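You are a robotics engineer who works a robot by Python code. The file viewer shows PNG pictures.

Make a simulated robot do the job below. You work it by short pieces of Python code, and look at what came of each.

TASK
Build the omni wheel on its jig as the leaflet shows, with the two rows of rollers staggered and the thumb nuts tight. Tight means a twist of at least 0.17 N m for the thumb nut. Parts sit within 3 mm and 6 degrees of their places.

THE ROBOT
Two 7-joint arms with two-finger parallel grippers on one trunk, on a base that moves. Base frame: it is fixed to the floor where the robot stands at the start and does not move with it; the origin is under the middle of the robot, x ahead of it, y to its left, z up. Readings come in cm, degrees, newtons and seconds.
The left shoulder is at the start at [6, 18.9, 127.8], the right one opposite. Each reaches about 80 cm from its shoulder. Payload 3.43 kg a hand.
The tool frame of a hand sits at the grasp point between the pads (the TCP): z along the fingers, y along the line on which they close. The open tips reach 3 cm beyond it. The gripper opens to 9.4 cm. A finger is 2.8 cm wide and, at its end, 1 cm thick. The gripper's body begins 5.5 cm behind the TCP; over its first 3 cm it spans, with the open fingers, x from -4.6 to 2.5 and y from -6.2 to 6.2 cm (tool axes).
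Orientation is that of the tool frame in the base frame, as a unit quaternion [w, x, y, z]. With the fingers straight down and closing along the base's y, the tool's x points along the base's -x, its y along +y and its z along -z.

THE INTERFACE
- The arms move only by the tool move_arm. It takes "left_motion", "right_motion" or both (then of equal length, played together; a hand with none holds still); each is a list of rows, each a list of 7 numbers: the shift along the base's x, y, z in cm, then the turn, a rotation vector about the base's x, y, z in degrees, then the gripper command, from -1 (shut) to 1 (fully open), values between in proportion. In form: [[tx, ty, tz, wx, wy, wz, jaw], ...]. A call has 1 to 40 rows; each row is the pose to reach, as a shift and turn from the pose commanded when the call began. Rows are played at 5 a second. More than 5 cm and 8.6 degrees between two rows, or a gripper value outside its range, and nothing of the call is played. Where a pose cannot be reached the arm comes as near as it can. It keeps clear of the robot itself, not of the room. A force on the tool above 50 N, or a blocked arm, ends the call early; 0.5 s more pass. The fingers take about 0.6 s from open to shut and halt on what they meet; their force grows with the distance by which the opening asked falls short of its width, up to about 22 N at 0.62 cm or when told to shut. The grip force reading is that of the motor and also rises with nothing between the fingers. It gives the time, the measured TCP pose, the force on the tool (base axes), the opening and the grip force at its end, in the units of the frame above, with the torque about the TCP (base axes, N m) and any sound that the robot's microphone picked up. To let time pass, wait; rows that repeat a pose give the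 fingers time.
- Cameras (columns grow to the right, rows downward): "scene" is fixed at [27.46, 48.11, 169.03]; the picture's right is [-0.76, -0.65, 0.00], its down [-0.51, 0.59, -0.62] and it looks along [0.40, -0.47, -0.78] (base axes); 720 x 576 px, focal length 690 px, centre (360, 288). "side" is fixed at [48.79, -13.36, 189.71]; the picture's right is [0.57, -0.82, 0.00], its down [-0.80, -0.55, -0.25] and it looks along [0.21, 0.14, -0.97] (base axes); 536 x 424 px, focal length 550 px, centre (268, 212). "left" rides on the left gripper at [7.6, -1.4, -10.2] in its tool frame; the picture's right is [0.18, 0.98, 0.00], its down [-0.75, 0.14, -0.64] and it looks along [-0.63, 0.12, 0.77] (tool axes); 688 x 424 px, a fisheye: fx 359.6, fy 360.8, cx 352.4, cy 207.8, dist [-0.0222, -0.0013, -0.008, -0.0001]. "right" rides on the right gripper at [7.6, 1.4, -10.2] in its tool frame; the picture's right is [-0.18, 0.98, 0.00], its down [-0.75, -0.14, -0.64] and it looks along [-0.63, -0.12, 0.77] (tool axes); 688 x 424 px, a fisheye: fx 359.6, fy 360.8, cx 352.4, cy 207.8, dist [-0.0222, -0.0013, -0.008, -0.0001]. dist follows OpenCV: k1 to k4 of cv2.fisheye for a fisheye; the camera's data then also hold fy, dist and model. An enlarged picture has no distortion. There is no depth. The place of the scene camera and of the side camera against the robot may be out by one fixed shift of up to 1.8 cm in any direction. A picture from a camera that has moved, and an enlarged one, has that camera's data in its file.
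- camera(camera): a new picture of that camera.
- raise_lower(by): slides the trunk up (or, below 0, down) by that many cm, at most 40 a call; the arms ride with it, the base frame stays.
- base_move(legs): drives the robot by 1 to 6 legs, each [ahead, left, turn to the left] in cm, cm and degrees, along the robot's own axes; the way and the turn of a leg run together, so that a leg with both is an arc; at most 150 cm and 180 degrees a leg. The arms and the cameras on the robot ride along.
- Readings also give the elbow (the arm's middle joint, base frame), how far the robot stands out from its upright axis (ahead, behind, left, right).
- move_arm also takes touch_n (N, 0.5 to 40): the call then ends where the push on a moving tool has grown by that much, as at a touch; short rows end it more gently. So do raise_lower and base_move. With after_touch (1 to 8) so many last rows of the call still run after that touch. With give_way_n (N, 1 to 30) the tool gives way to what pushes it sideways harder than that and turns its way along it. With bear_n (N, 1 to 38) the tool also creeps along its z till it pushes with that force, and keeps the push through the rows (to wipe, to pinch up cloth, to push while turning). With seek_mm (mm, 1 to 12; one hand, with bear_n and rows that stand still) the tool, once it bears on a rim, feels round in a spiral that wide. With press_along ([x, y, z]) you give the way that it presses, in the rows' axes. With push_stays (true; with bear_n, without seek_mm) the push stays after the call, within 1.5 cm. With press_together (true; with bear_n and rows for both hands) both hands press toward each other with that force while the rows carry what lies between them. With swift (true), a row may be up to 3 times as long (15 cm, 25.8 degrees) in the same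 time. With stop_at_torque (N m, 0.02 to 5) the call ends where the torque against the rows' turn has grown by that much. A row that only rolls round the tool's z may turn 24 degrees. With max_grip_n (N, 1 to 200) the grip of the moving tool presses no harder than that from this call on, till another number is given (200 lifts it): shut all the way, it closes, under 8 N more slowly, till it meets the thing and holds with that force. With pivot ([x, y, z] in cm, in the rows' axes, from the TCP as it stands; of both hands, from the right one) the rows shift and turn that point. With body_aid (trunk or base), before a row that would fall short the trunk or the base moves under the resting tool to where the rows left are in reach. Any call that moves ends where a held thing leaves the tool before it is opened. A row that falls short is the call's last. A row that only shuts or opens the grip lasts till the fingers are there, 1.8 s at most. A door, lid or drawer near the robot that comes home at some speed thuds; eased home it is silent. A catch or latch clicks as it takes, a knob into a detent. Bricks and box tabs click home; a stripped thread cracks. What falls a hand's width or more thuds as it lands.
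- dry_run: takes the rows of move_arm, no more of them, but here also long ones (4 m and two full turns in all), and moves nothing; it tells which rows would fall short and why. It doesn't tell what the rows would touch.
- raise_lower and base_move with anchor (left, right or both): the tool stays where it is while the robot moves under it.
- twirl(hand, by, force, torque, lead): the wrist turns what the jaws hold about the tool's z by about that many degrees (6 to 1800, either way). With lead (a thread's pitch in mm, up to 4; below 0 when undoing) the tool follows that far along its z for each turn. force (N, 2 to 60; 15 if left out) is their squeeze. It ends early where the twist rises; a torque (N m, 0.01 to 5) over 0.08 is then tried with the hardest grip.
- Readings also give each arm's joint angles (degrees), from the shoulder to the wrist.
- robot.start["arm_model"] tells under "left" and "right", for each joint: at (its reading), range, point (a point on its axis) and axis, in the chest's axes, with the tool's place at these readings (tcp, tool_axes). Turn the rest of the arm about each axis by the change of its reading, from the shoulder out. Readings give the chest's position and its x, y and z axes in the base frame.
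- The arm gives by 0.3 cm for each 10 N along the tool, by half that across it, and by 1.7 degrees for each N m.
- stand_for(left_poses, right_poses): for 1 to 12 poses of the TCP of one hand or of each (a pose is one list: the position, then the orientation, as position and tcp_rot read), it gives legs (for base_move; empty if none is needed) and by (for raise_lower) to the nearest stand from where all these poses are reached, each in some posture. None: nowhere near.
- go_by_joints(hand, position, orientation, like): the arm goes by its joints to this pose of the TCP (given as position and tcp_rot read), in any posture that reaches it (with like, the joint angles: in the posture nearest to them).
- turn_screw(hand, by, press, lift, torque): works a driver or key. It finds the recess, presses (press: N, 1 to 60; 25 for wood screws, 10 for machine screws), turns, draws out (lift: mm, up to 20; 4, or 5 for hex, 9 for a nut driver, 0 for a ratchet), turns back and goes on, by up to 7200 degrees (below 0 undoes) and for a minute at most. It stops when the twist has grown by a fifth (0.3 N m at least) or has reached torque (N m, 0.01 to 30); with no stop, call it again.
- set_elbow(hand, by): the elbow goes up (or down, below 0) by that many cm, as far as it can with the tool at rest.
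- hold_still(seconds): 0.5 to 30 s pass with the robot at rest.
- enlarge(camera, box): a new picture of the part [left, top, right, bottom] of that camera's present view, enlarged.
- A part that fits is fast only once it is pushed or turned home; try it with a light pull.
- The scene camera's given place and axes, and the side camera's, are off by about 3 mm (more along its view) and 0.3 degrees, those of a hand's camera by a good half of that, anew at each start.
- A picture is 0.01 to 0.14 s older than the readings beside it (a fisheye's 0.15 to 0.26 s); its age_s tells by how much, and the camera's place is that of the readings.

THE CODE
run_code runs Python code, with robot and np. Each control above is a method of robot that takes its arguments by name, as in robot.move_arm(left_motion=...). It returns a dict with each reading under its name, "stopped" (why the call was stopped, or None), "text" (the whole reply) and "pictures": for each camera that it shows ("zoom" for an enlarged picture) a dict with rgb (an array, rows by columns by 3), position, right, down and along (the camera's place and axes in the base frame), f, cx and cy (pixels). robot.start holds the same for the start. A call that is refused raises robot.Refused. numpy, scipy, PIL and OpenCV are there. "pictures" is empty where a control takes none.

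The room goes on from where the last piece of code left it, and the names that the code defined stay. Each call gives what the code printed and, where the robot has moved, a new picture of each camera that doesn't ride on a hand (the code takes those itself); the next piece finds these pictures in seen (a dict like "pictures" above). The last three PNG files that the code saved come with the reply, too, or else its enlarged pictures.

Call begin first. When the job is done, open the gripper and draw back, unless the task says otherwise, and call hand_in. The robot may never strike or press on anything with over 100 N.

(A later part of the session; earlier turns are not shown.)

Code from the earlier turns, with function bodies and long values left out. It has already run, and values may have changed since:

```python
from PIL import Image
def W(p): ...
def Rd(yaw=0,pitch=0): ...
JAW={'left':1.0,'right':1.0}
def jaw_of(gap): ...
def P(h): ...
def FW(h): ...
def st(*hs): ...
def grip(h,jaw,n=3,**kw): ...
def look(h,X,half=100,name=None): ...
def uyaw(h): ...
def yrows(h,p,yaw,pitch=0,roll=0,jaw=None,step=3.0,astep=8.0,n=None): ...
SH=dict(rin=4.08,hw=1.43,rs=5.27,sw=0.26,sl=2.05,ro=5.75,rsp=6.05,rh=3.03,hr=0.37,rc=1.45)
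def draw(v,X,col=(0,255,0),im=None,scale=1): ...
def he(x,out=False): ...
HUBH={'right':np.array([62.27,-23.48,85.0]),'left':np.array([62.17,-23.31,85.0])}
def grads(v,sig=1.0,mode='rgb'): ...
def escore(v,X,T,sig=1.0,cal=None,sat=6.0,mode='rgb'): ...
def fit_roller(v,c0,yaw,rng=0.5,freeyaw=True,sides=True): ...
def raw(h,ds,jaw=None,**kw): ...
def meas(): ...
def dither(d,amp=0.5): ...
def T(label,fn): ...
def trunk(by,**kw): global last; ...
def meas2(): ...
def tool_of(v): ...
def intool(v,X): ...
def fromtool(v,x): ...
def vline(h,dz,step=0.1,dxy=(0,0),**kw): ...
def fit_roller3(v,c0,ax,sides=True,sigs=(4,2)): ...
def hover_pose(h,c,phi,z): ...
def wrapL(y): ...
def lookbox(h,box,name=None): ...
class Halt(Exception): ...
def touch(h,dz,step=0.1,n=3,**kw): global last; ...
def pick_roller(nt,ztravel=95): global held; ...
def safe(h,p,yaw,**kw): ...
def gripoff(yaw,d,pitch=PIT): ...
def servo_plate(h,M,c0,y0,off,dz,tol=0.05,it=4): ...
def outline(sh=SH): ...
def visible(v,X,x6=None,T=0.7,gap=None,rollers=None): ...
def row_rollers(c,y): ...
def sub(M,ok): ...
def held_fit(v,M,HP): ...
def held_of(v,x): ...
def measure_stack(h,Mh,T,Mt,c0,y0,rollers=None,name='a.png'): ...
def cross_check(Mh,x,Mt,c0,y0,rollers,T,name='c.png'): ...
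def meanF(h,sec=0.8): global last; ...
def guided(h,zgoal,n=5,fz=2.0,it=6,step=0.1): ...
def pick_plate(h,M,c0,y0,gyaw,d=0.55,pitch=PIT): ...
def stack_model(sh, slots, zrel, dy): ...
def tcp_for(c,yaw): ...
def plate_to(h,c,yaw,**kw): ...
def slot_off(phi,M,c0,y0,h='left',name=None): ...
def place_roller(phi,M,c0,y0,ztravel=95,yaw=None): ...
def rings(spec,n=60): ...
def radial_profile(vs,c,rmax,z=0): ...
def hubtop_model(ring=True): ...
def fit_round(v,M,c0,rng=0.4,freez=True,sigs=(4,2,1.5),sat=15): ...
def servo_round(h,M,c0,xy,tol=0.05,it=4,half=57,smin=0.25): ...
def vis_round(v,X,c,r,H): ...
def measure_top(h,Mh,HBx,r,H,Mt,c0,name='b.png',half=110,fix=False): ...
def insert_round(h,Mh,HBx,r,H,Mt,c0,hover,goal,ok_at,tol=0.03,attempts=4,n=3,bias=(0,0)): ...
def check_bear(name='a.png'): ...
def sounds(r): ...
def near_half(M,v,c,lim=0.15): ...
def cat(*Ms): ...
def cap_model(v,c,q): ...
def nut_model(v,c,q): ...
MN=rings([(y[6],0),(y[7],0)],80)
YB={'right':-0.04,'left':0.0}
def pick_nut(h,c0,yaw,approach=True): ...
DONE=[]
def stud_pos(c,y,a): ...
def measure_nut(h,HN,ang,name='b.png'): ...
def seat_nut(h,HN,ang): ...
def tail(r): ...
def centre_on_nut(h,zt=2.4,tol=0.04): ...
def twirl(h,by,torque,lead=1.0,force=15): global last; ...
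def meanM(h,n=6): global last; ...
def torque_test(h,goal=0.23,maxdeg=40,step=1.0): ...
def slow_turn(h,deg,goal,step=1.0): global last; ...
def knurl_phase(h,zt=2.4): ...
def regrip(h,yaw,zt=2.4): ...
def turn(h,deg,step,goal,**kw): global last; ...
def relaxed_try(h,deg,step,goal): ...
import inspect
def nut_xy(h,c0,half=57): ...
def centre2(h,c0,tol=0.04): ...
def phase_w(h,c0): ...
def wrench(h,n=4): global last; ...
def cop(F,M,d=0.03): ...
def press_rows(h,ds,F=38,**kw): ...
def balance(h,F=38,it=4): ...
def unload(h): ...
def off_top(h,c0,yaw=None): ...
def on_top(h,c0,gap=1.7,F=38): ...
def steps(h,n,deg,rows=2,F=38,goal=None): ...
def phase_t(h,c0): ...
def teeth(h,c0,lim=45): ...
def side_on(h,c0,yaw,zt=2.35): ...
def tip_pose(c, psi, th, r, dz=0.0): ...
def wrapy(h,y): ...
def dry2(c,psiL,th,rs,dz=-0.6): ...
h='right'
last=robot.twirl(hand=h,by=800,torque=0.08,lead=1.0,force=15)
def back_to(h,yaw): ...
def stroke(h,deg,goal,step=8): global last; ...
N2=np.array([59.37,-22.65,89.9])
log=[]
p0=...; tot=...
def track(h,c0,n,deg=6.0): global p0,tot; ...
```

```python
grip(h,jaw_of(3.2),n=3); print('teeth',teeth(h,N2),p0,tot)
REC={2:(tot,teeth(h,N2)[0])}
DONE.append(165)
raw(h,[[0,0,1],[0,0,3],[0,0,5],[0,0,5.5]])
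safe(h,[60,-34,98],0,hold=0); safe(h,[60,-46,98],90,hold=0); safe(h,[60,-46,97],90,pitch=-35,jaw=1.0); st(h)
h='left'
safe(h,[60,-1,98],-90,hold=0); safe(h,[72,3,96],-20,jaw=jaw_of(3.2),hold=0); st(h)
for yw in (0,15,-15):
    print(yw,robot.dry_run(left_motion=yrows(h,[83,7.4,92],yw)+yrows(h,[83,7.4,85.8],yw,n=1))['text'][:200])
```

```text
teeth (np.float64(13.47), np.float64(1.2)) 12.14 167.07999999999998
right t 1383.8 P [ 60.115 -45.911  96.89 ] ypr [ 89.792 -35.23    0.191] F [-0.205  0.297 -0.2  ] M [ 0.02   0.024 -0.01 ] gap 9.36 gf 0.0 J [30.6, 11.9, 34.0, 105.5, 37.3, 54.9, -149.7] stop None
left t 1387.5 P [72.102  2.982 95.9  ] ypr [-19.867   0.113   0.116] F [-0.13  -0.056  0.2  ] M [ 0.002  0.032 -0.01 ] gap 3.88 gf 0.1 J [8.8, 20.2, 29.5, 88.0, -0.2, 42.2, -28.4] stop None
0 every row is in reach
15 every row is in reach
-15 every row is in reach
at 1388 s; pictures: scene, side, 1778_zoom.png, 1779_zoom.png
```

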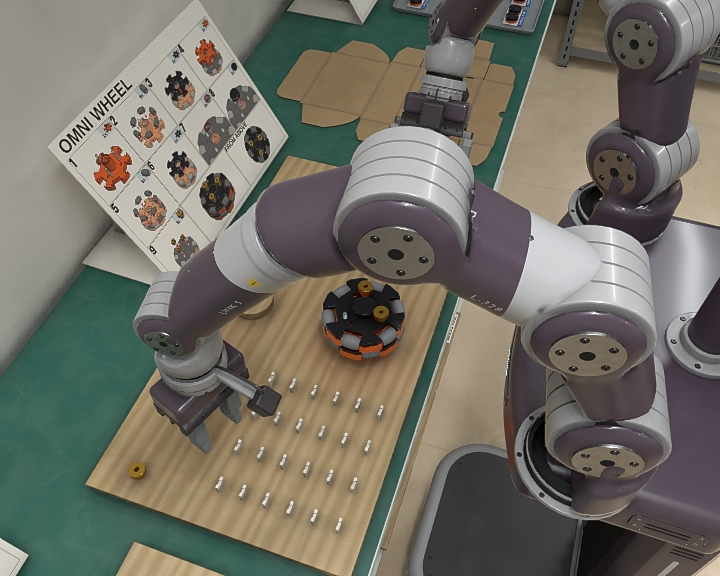

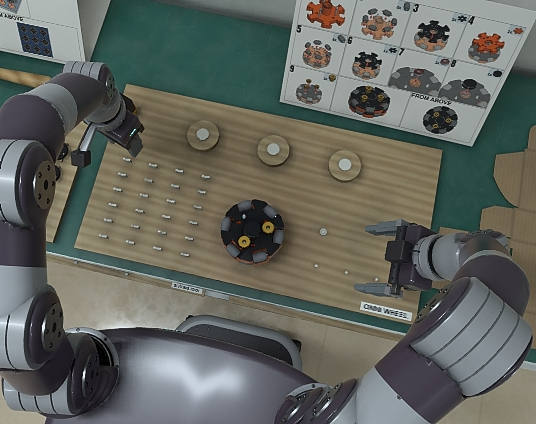

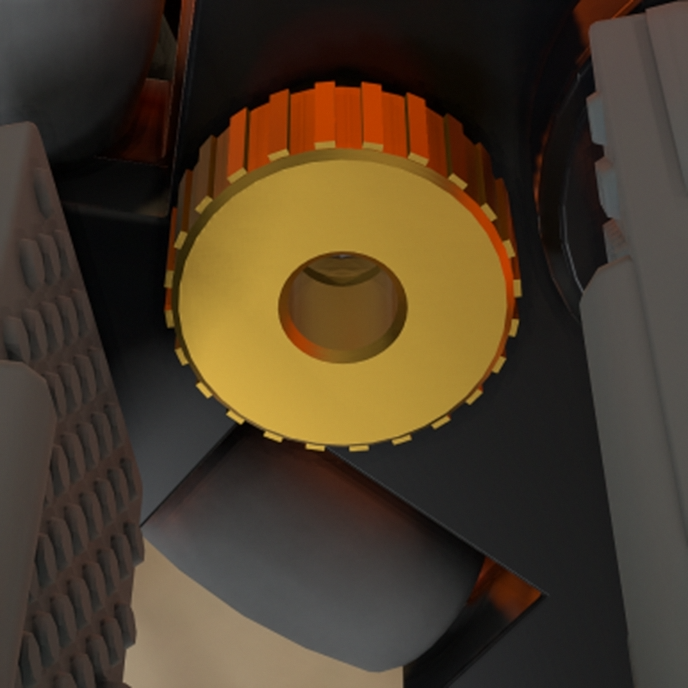

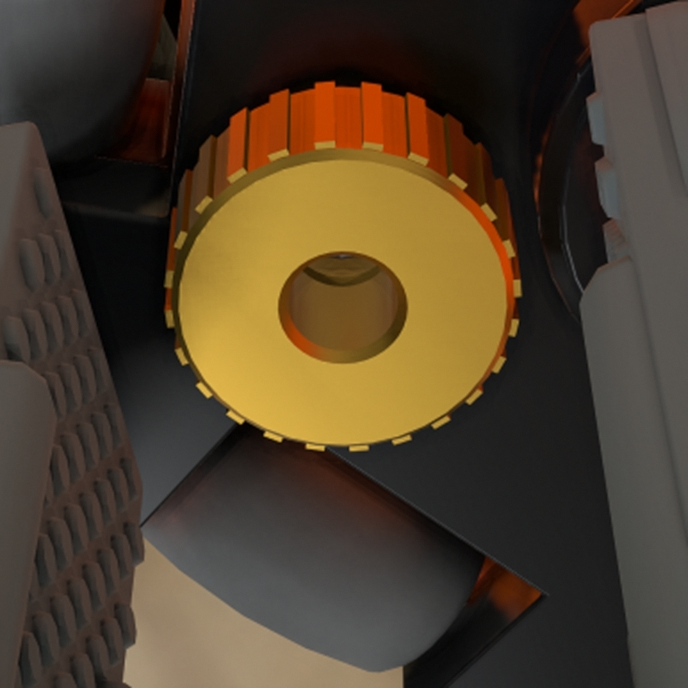

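```python
safe(h,[83,7.4,92],0,hold=0); safe(h,[83,7.4,88],0,step=2,hold=2)
c0=np.array([83,7.4,83.4])
v=look(h,c0,70);c,s=fit_round(v,MN,c0,0.8,False);print(c,s)
Image.fromarray(draw(v,MN[0]+c)).save('a.png')
```

```text
[83.079  7.557 83.4  ] 0.4080997327942013
at 1391 s; pictures: scene, side, a.png
```

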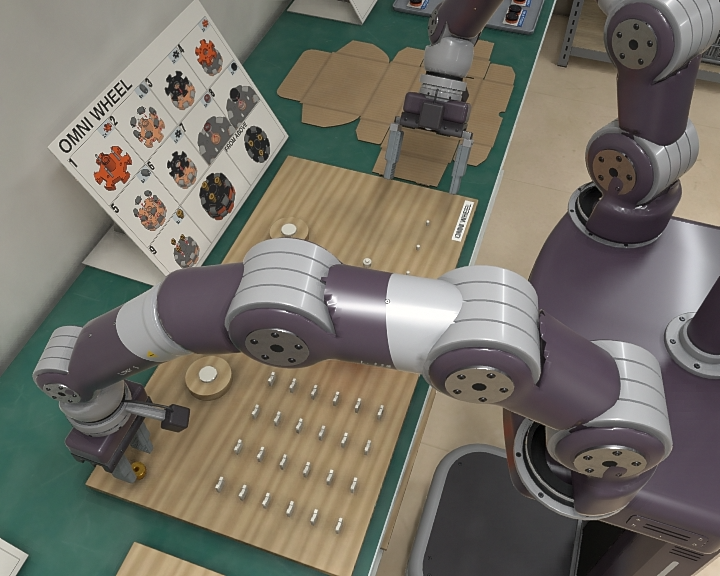

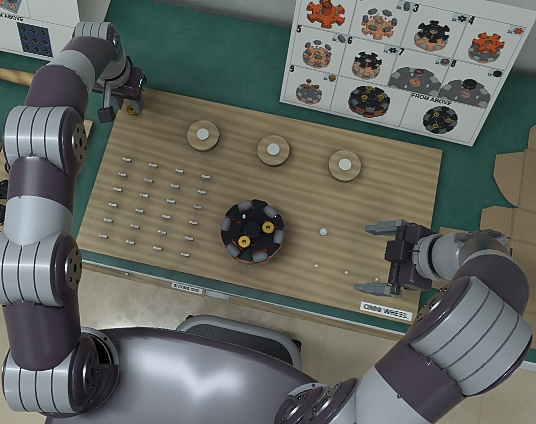

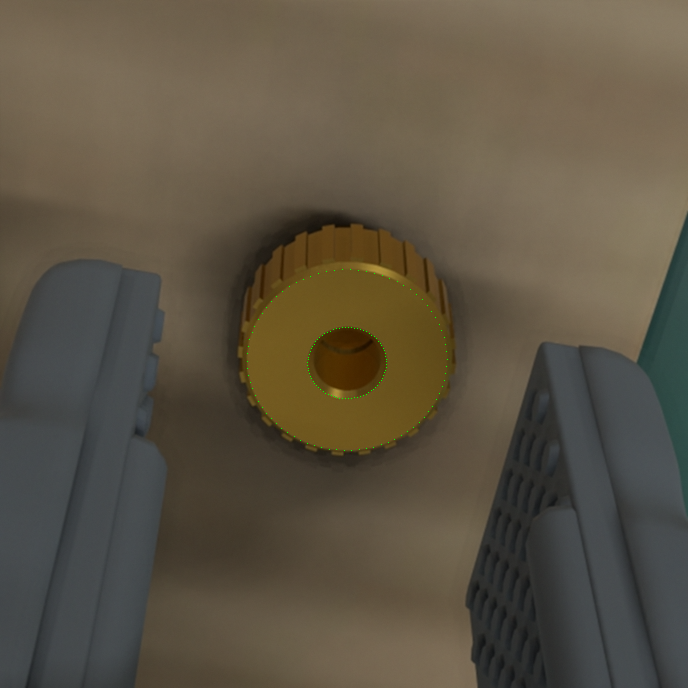

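```python
src=inspect.getsource(pick_nut).replace("safe(h,[P(h)[0],P(h)[1],96],yaw,hold=0)","safe(h,[P(h)[0]-1,P(h)[1]-0.5,92],yaw,hold=0)")
exec(src)
safe(h,[c[0],c[1],87.3],0,step=1,hold=2)
v,c=servo_round(h,MN,c,(0,YB[h]),tol=0.1,smin=0.2)
HN=pick_nut(h,[c[0],c[1],83.4],0,approach=False); st(h)
safe(h,[72,-5,97],20,hold=0)
ang=45;yaw=45
p=stud_pos(HUBH[h]+[0,0,SH['hz']],0,ang)-Rd(yaw)@HN; print(p)
safe(h,p+[0,0,6.0],yaw); safe(h,p+[0,0,4.5],yaw); safe(h,p+[0,0,2.6],yaw,step=1,hold=2)
v,ch,sp=measure_nut(h,HN,ang); st(h)
v2=look('right',np.array([64.4,-21.4,89.5]),50,'c.png')
```

```text
round [82.852  7.687 83.412] 0.4 free [82.845  7.686 83.424] err [-0.293 -0.035 -3.748]
  round [82.891  7.687 83.386] 0.41 free [82.898  7.689 83.372] err [ 0.017  0.053 -3.743]
  nut in tool [0.06  0.029 2.411] 0.47
  nut in tool [0.015 0.022 2.324] 0.47
left t 1398.1 P [82.729  7.589 85.91 ] ypr [-0.024  0.043 -0.225] F [ 0.351  1.152 -0.5  ] M [ 0.009 -0.004 -0.02 ] gap 2.11 gf 14.6 J [12.1, 55.2, 19.6, 55.8, 0.3, 49.4, -12.1] stop None
held nut [-0.015  0.018  2.344] 0.4640552873730684
left t 1400.3 P [81.976  7.211 91.87 ] ypr [-0.024  0.156 -0.204] F [-0.779 -0.336 -0.8  ] M [-0.022 -0.002  0.01 ] gap 2.11 gf 14.9 J [11.8, 46.4, 19.4, 61.0, 0.2, 53.3, -11.8] stop None
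[ 64.294 -21.212  91.095]
  wheel [ 62.277 -23.358  88.153] -1.19 0.61 | stud - nut top [ 0.054 -0.221 -2.695]
left t 1406.1 P [ 64.219 -21.154  93.78 ] ypr [44.886 -0.287 -0.189] F [-0.371 -0.391 -0.3  ] M [-0.009  0.004 -0.01 ] gap 2.11 gf 14.9 J [-28.8, 15.8, 34.1, 95.1, -0.2, 34.8, 74.1] stop None
at 1406 s; pictures: scene, side, a.png, b.png, c.png
```

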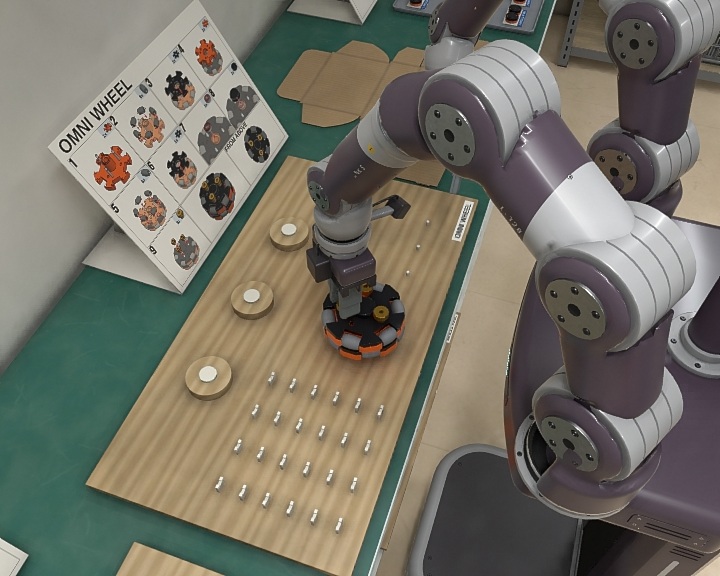

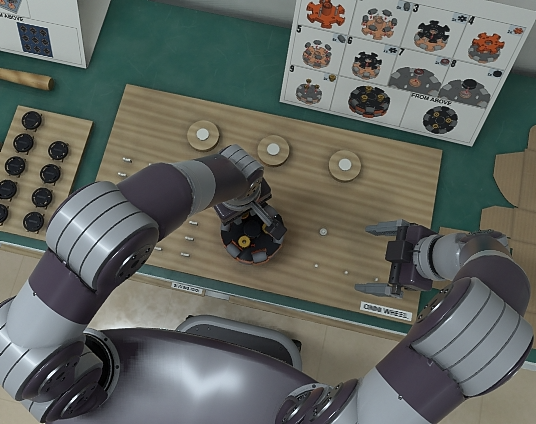

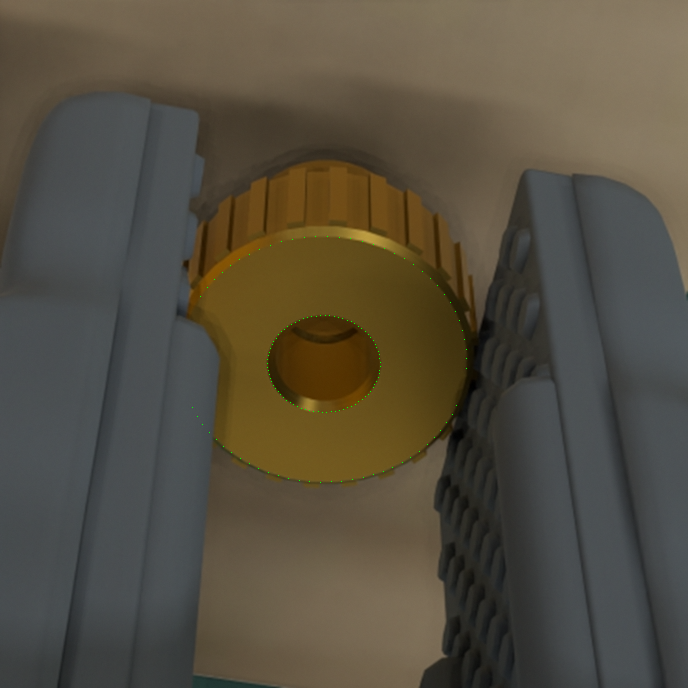

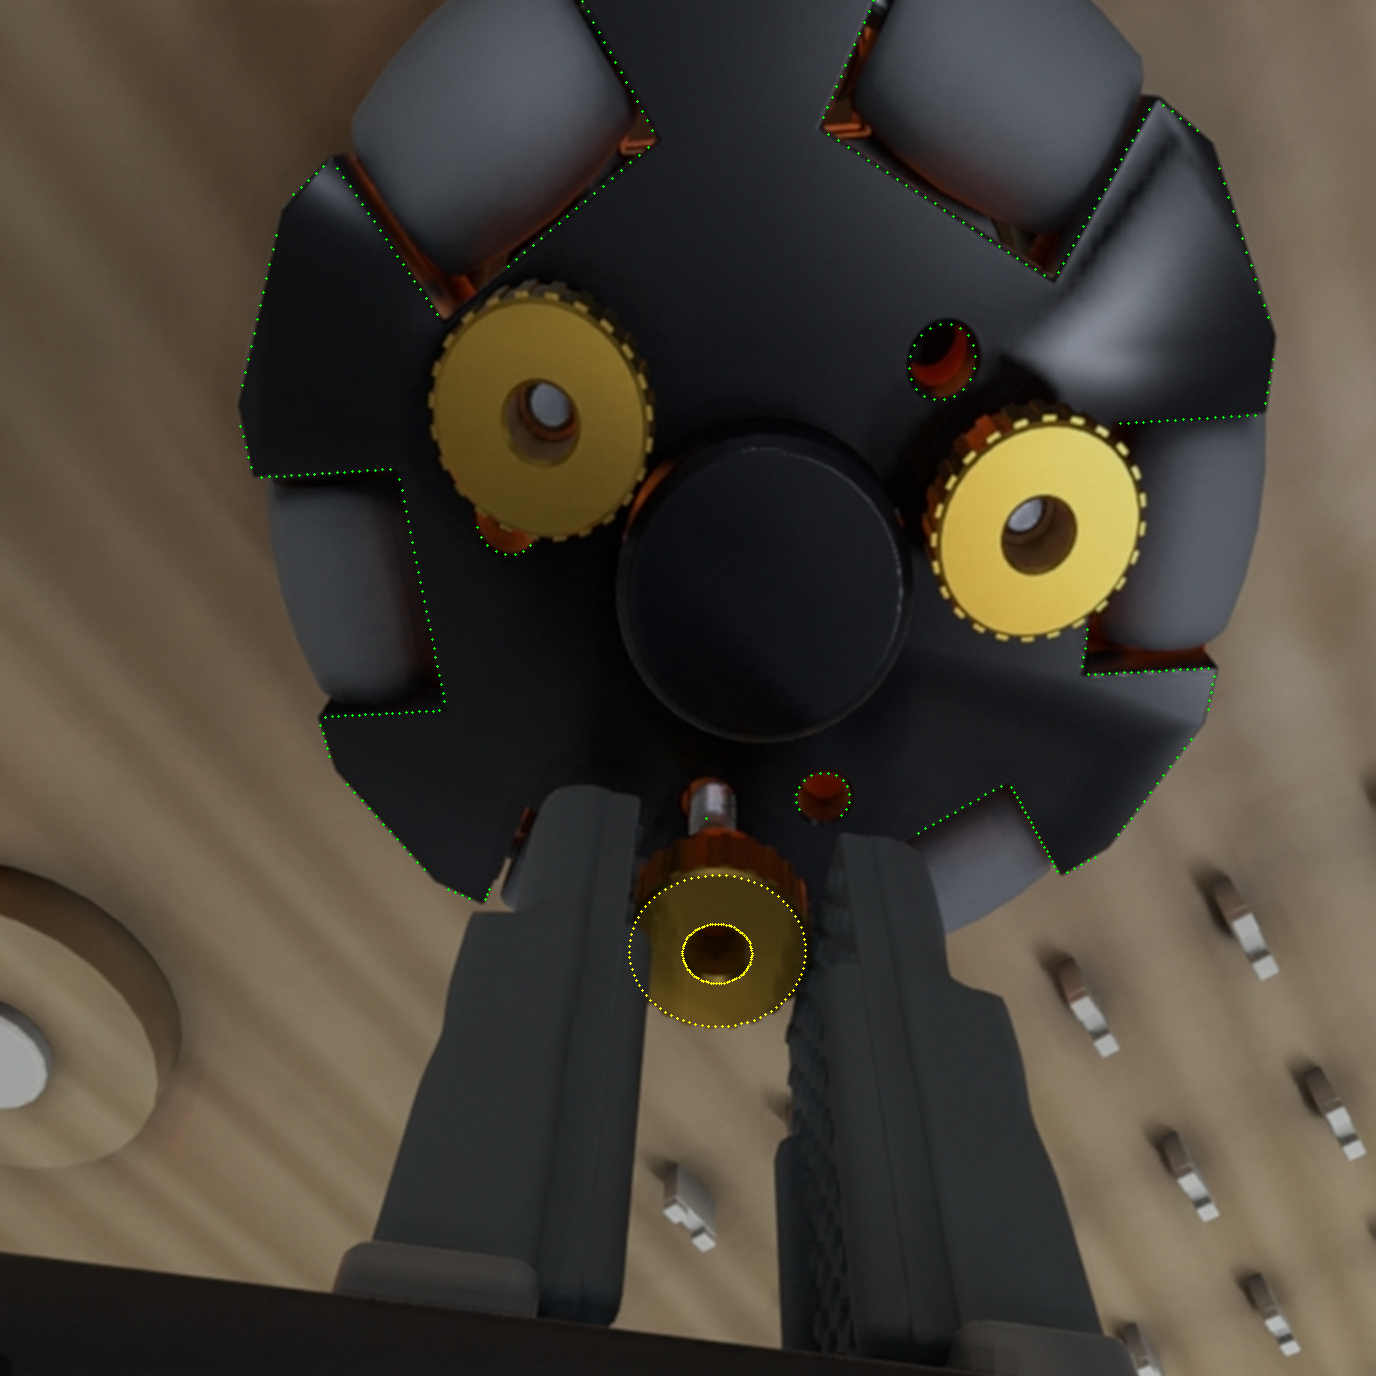

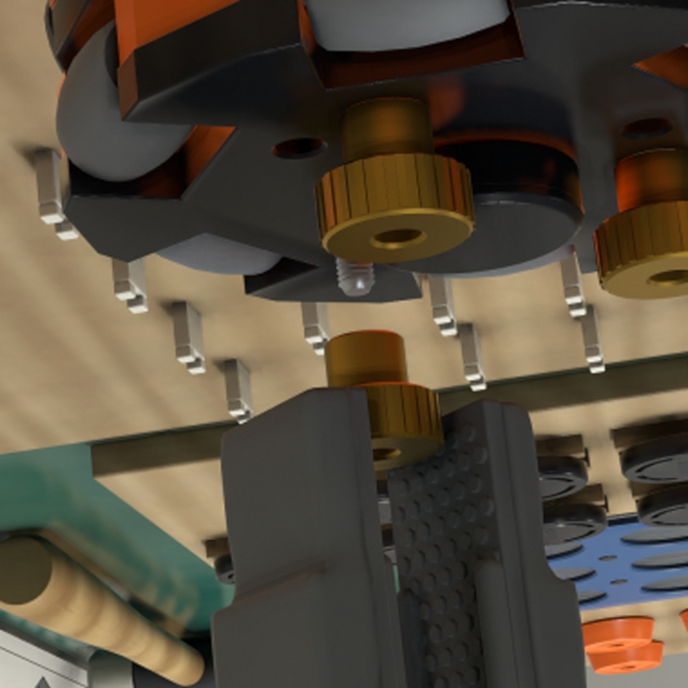

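```python
d=seat_nut(h,HN,ang); print('nut top above stud top',d)
if not 1.2<d<1.5: raise Halt('odd seat')
grip(h,-1,n=1,max_grip_n=200)
last=robot.twirl(hand=h,by=1050,torque=0.08,lead=1.0,force=15); JAW[h]=jaw_of(last[h+'_finger_gap'])
print(tail(last),sounds(last)); st(h)
v=look(h,P(h)-[0,0,2.5],57,'a.png')
v2=look('right',np.array([64.4,-21.4,89.0]),50,'c.png')
```

```text
wheel [ 62.277 -23.356  88.148] -1.18 0.61 | stud - nut top [ 0.053 -0.218 -2.7  ]
  wheel [ 62.222 -23.232  88.112] -1.2 0.62 | stud - nut top [-0.02   0.045 -2.178]
  wheel [ 62.261 -23.265  88.146] -1.17 0.62 | stud - nut top [ 0.02   0.001 -2.153]
hit True [] F [-0.13   0.052 -0.44 ]
left t 1410.6 P [ 64.302 -21.488  92.9  ] ypr [44.886 -0.287 -0.189] F [ 0.521 -0.315 -0.9  ] M [ 0.019 -0.007  0.   ] gap 2.11 gf 14.6 J [-29.1, 17.0, 34.5, 94.5, -0.2, 33.7, 74.4] stop None
  wheel [ 62.08  -23.32   88.225] -1.11 0.62 | stud - nut top [ 0.017  0.052 -1.84 ]
nut top above stud top 1.8397048834874568
Traceback (most recent call last):
  File "code118", line 2, in <module>
    if not 1.2<d<1.5: raise Halt('odd seat')
                      ^^^^^^^^^^^^^^^^^^^^^^
Halt: odd seat
at 1411 s; pictures: scene, side, b.png
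```

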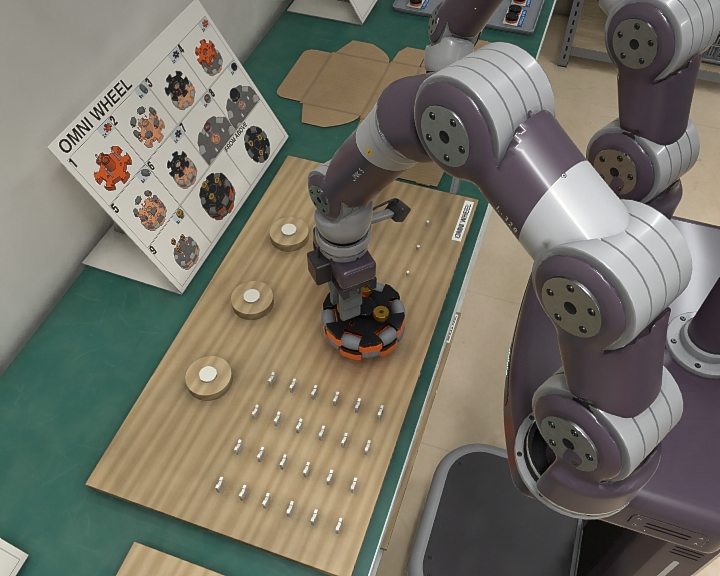

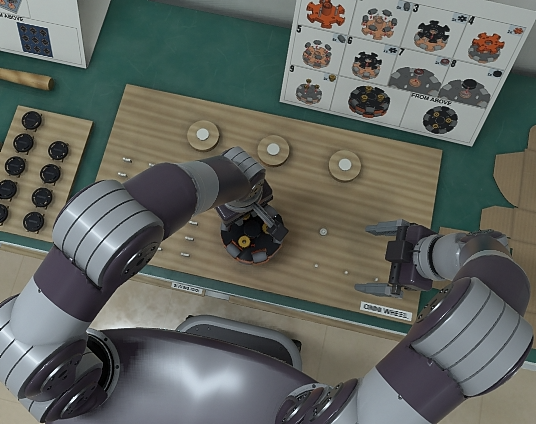

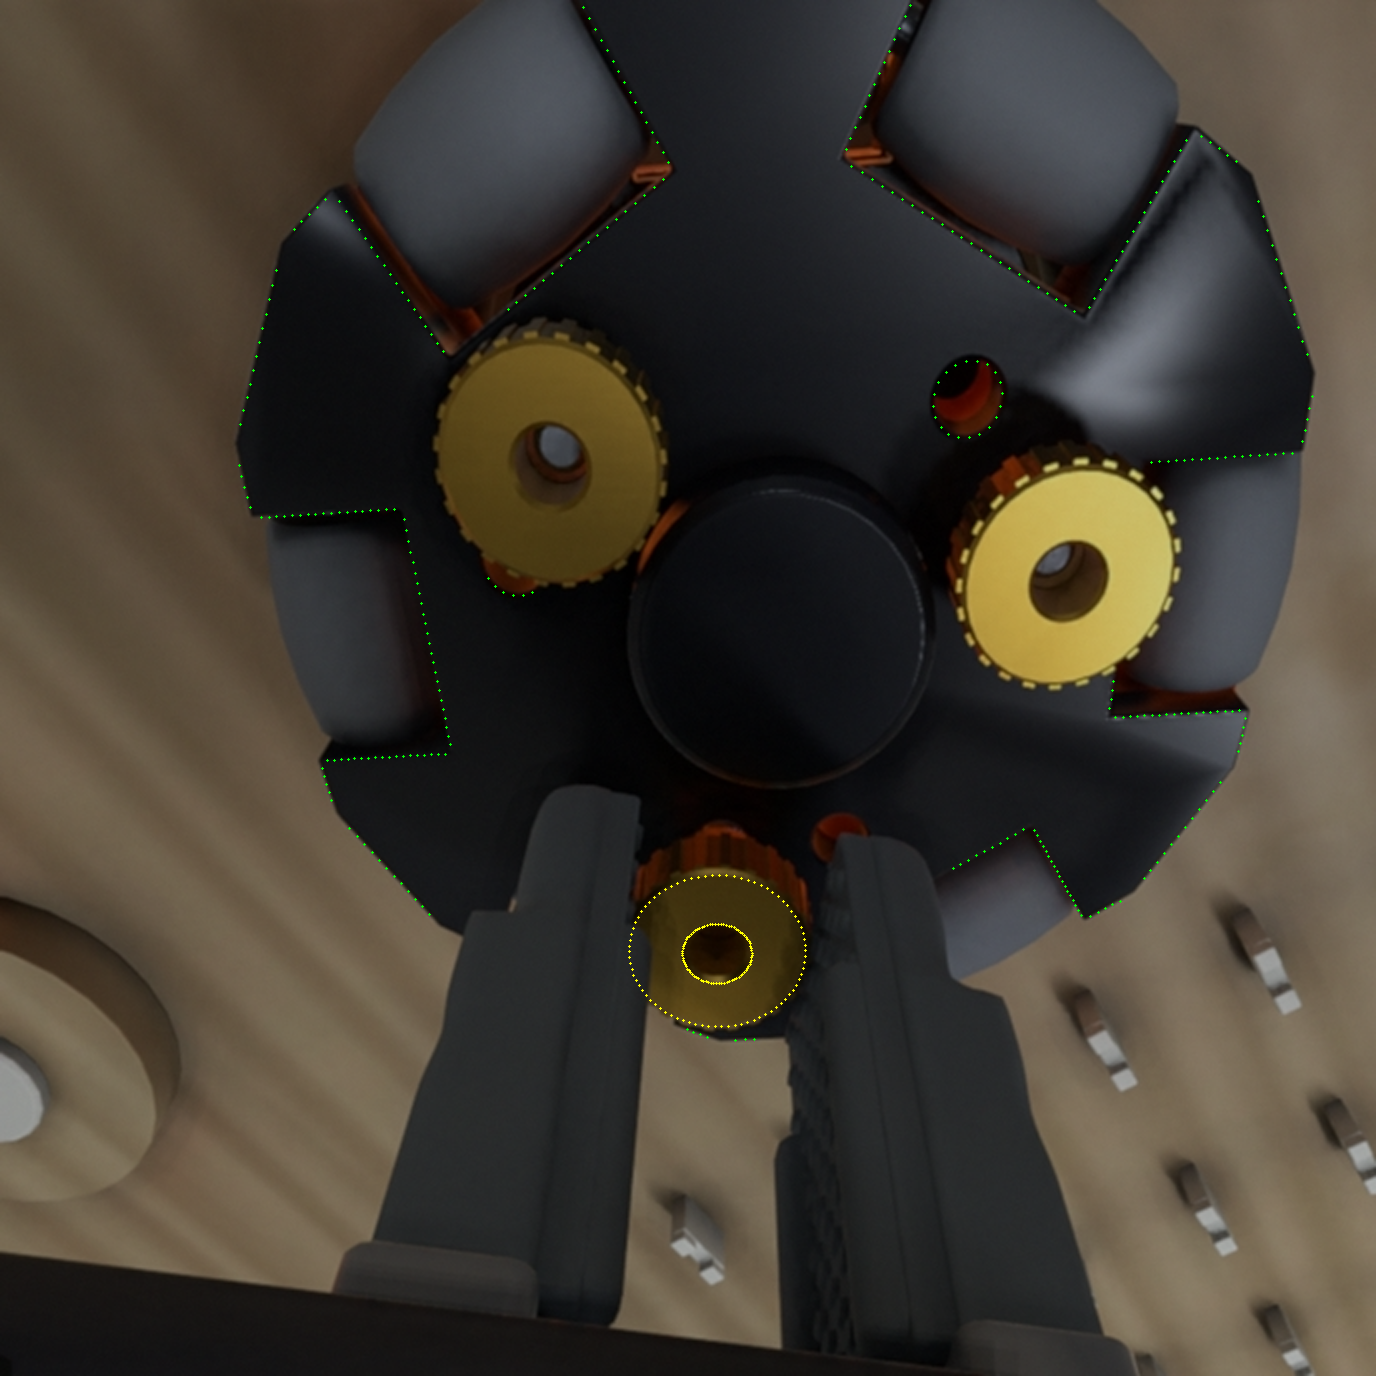

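```python
v2=look('right',np.array([64.35,-21.45,88.6]),30,'a.png')
raw(h,[[0,0,0.12]]*2)
v,ch,sp=measure_nut(h,HN,ang,name=None); e=sp-ch
v3=look(h,P(h)-[0,0,2.6],50,'b.png')
v4=look('right',np.array([64.35,-21.45,88.6]),30,'c.png')
```

```text
wheel [ 62.205 -23.32   88.339] -1.12 0.63 | stud - nut top [ 0.016  0.052 -1.837]
at 1411 s; pictures: scene, side, a.png, b.png, c.png
```

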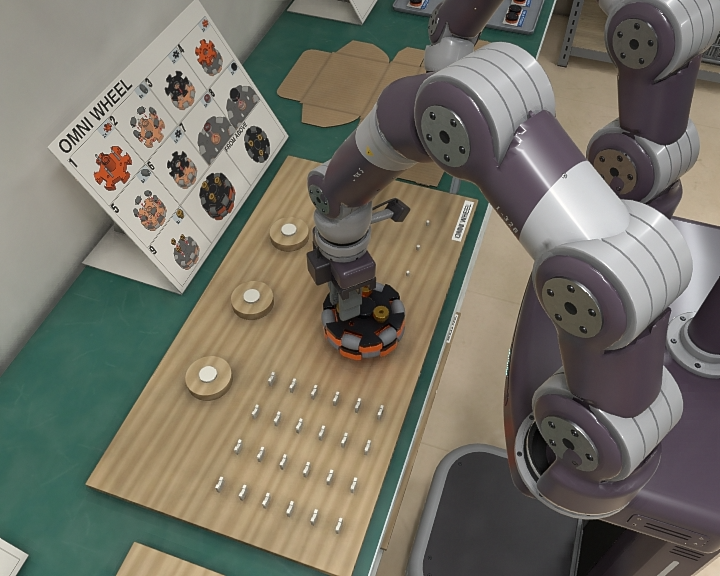

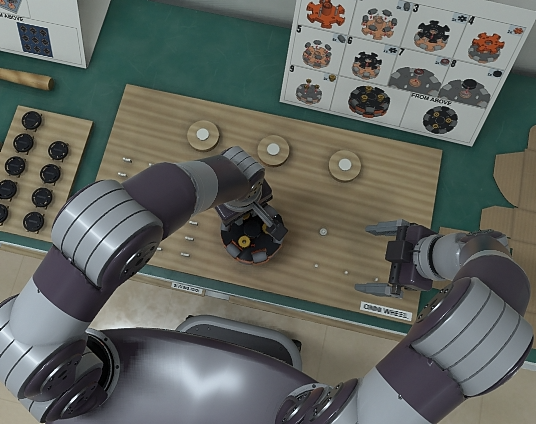

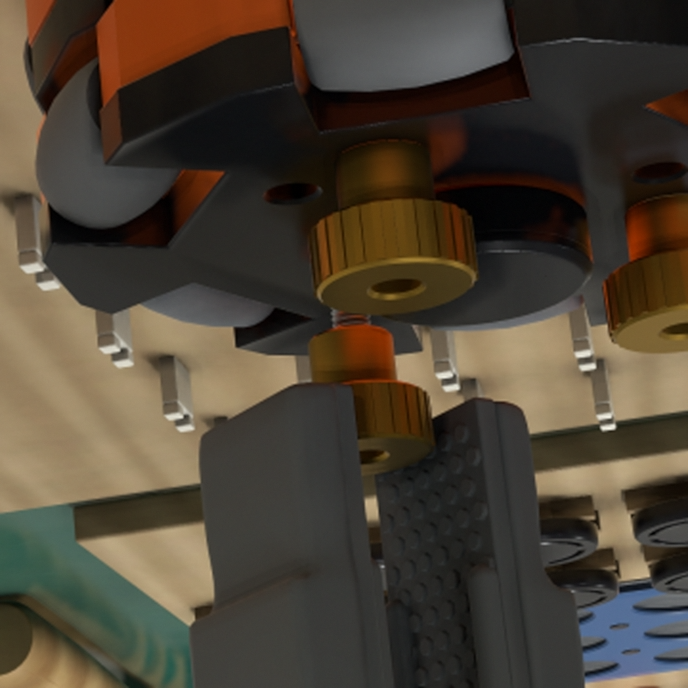

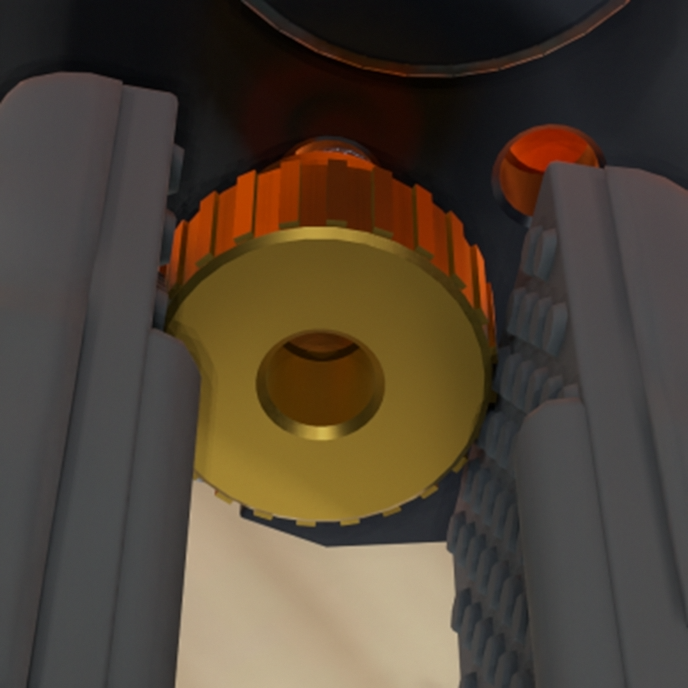

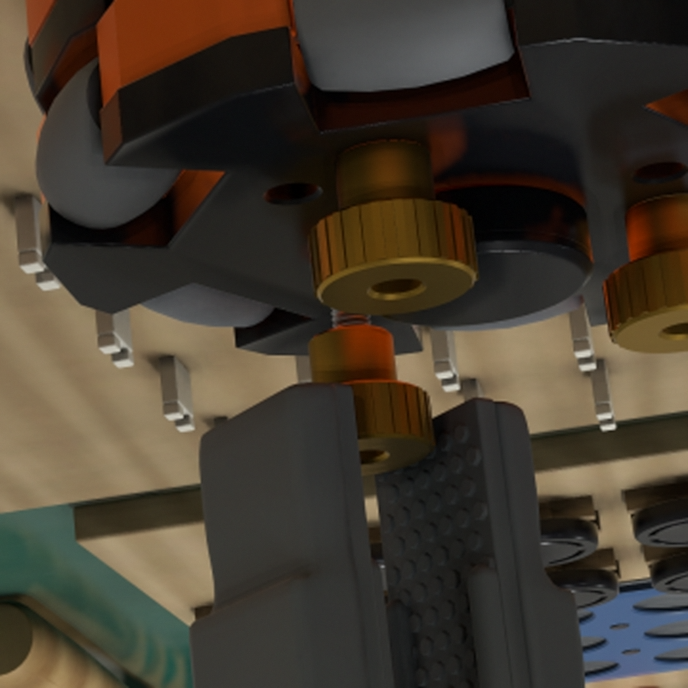

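```python
raw(h,[[0,0,0.2]]*3)
for i in range(4):
    v,ch,sp=measure_nut(h,HN,ang,name=None); e=sp-ch
    if np.linalg.norm(e[:2])<0.025: break
    raw(h,[[e[0],e[1],0]]*3)
hit=touch(h,-1.0,0.04,3); print(hit,meanF(h),sounds(last)); st(h)
v,ch,sp=measure_nut(h,HN,ang,name=None)
v3=look(h,P(h)-[0,0,2.6],50,'b.png')
v4=look('right',np.array([64.35,-21.45,88.6]),30,'c.png')
```

```text
wheel [ 62.219 -23.286  88.249] -1.19 0.61 | stud - nut top [ 0.022 -0.05  -2.123]
  wheel [ 62.063 -23.421  88.141] -1.18 0.63 | stud - nut top [ 0.031  0.079 -2.174]
  wheel [ 62.091 -23.372  88.237] -1.04 0.61 | stud - nut top [-0.041 -0.044 -2.143]
  wheel [ 62.071 -23.315  88.19 ] -1.04 0.62 | stud - nut top [-0.053  0.009 -2.191]
True [ 0.859  0.616 -0.34 ] []
left t 1421.0 P [ 64.257 -21.277  92.48 ] ypr [44.886 -0.224 -0.284] F [ 1.484  1.024 -0.3  ] M [-0.015 -0.037  0.03 ] gap 2.11 gf 14.3 J [-29.1, 17.3, 34.9, 94.6, -0.3, 32.9, 74.5] stop None
  wheel [ 62.137 -23.392  88.237] -1.14 0.62 | stud - nut top [ 0.049 -0.052 -1.41 ]
at 1421 s; pictures: scene, side, b.png, c.png
```

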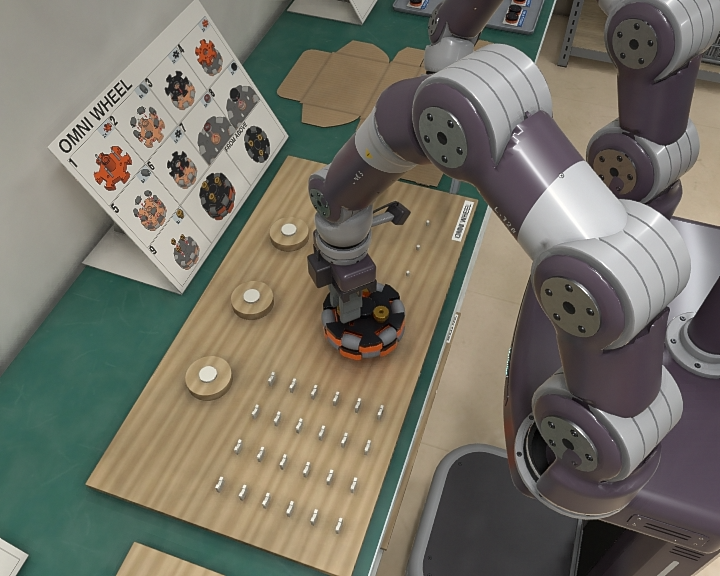

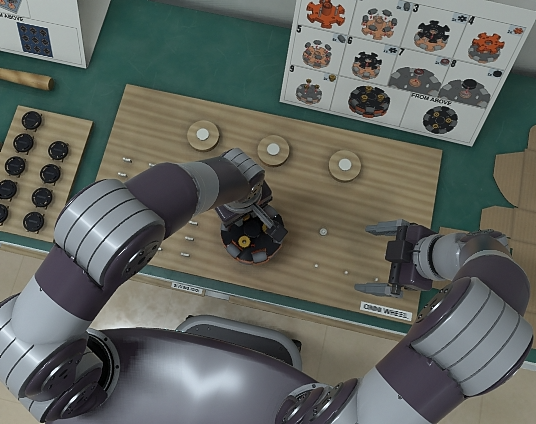

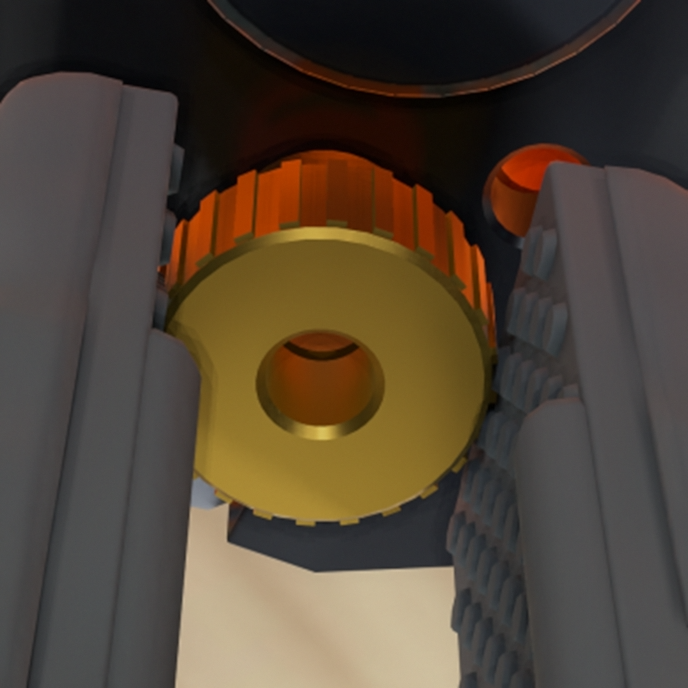

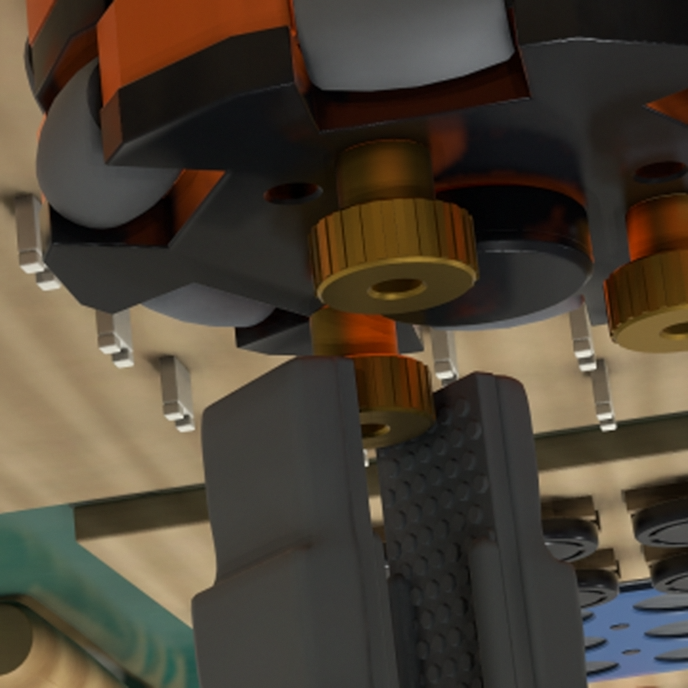

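```python
grip(h,-1,n=1,max_grip_n=200)
last=robot.twirl(hand=h,by=1050,torque=0.08,lead=1.0,force=15); JAW[h]=jaw_of(last[h+'_finger_gap'])
print(tail(last),sounds(last)); st(h)
v=look(h,P(h)-[0,0,2.5],57,'a.png')
v2=look('right',np.array([64.4,-21.4,89.0]),40,'c.png')
```

```text
fingers rolled: 1050.0 | strokes: 7 []
left t 1474.0 P [ 64.296 -21.314  92.33 ] ypr [-105.538    0.009   -0.162] F [ 0.056 -0.13   0.   ] M [ 0.017 -0.039 -0.03 ] gap 3.33 gf 0.1 J [-28.8, 18.9, 33.0, 95.5, 0.1, 32.8, -76.5] stop None
at 1474 s; pictures: scene, side, a.png, c.png
```

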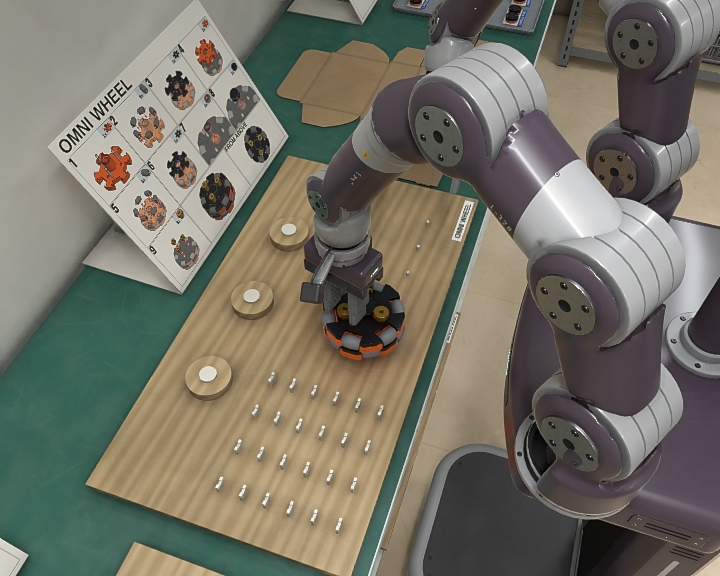

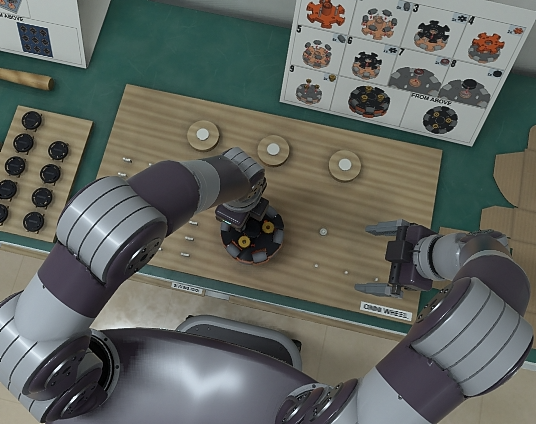

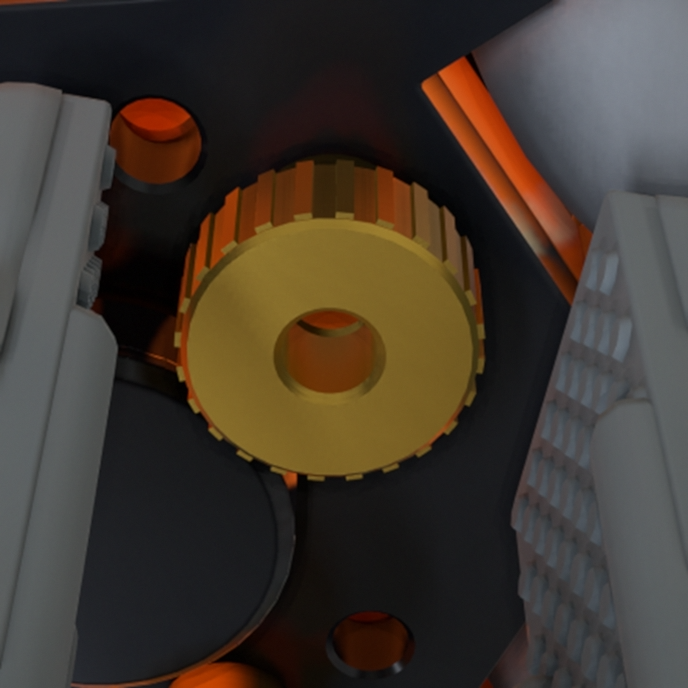

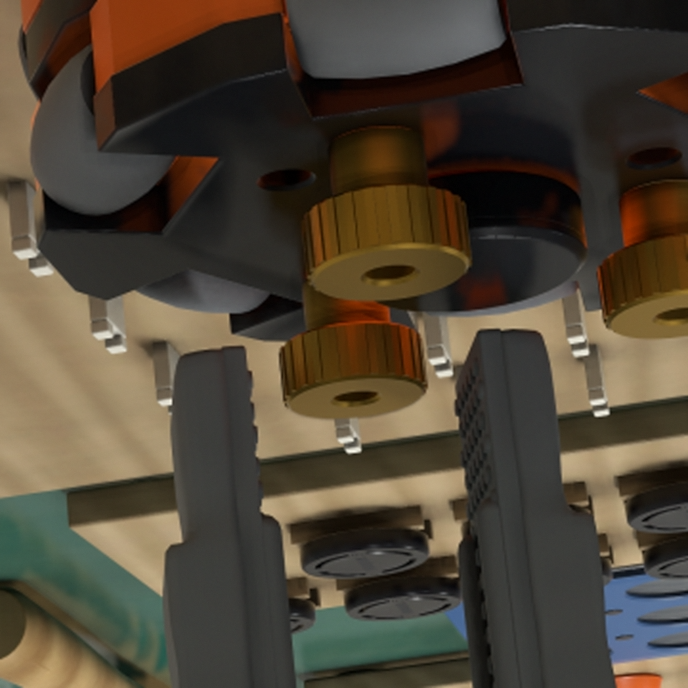

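```python
N3=np.array([64.3,-21.33,89.85])
for i in range(3):
    back_to(h,110)
    if i==0 and P(h)[2]-N3[2]>2.45: raw(h,[[0,0,N3[2]+2.38-P(h)[2]]]*2)
    v,c=centre2(h,N3,0.05); N3[:2]=c[:2]
    grip(h,-1,n=4,max_grip_n=200)
    s=stroke(h,128,0.07)
    if not s: s=stroke(h,128,0.07)
    N3[2]=max(89.75,N3[2]-0.07)
    if s: break
st(h)
```

```text
nut [ 64.329 -21.186  89.85 ] in tool [ 0.191 -0.023  2.315] 0.73
  nut [ 64.267 -21.168  89.85 ] in tool [-0.009  0.005  2.504] 0.76
  turned -127.8 M [0.022 0.11  0.02 ] F [-2.771  2.502  2.2  ] gap 2.12 z 92.29 [] | stop: None
  turned -127.9 M [ 0.017 -0.039 -0.01 ] F [0.868 2.453 2.8  ] gap 2.12 z 92.24 [] | stop: None
  nut [ 64.485 -21.229  89.78 ] in tool [0.054 0.017 2.387] 0.76
  nut [ 64.31  -21.185  89.78 ] in tool [-0.123  0.017  2.443] 0.75
  nut [ 64.306 -21.227  89.78 ] in tool [0.019 0.068 2.415] 0.75
  nut [ 64.372 -21.249  89.78 ] in tool [0.067 0.007 2.4  ] 0.76
  turned -127.8 M [0.098 0.058 0.09 ] F [-2.904  4.062  0.5  ] gap 2.08 z 92.11 [] | stop: None
  turned -59.1 M [ 0.011 -0.026 -0.03 ] F [ 0.556  0.855 -0.3  ] gap 2.08 z 92.19 [] | stop: stopped in row 8 (left hand): the torque grew by the amount asked; the commanded pose is now the measured one
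left t 1503.3 P [ 64.437 -21.553  92.19 ] ypr [-77.494   0.208   0.149] F [ 0.556  0.855 -0.3  ] M [ 0.011 -0.026 -0.03 ] gap 2.08 gf 21.8 J [-29.1, 19.3, 32.6, 95.7, -0.3, 32.3, -47.9] stop stopped in row 8 (left hand): the torque grew by the amount asked; the commanded pose is now the measured one
at 1503 s; pictures: scene, side, 1876_zoom.png, 1878_zoom.png, 1880_zoom.png
```

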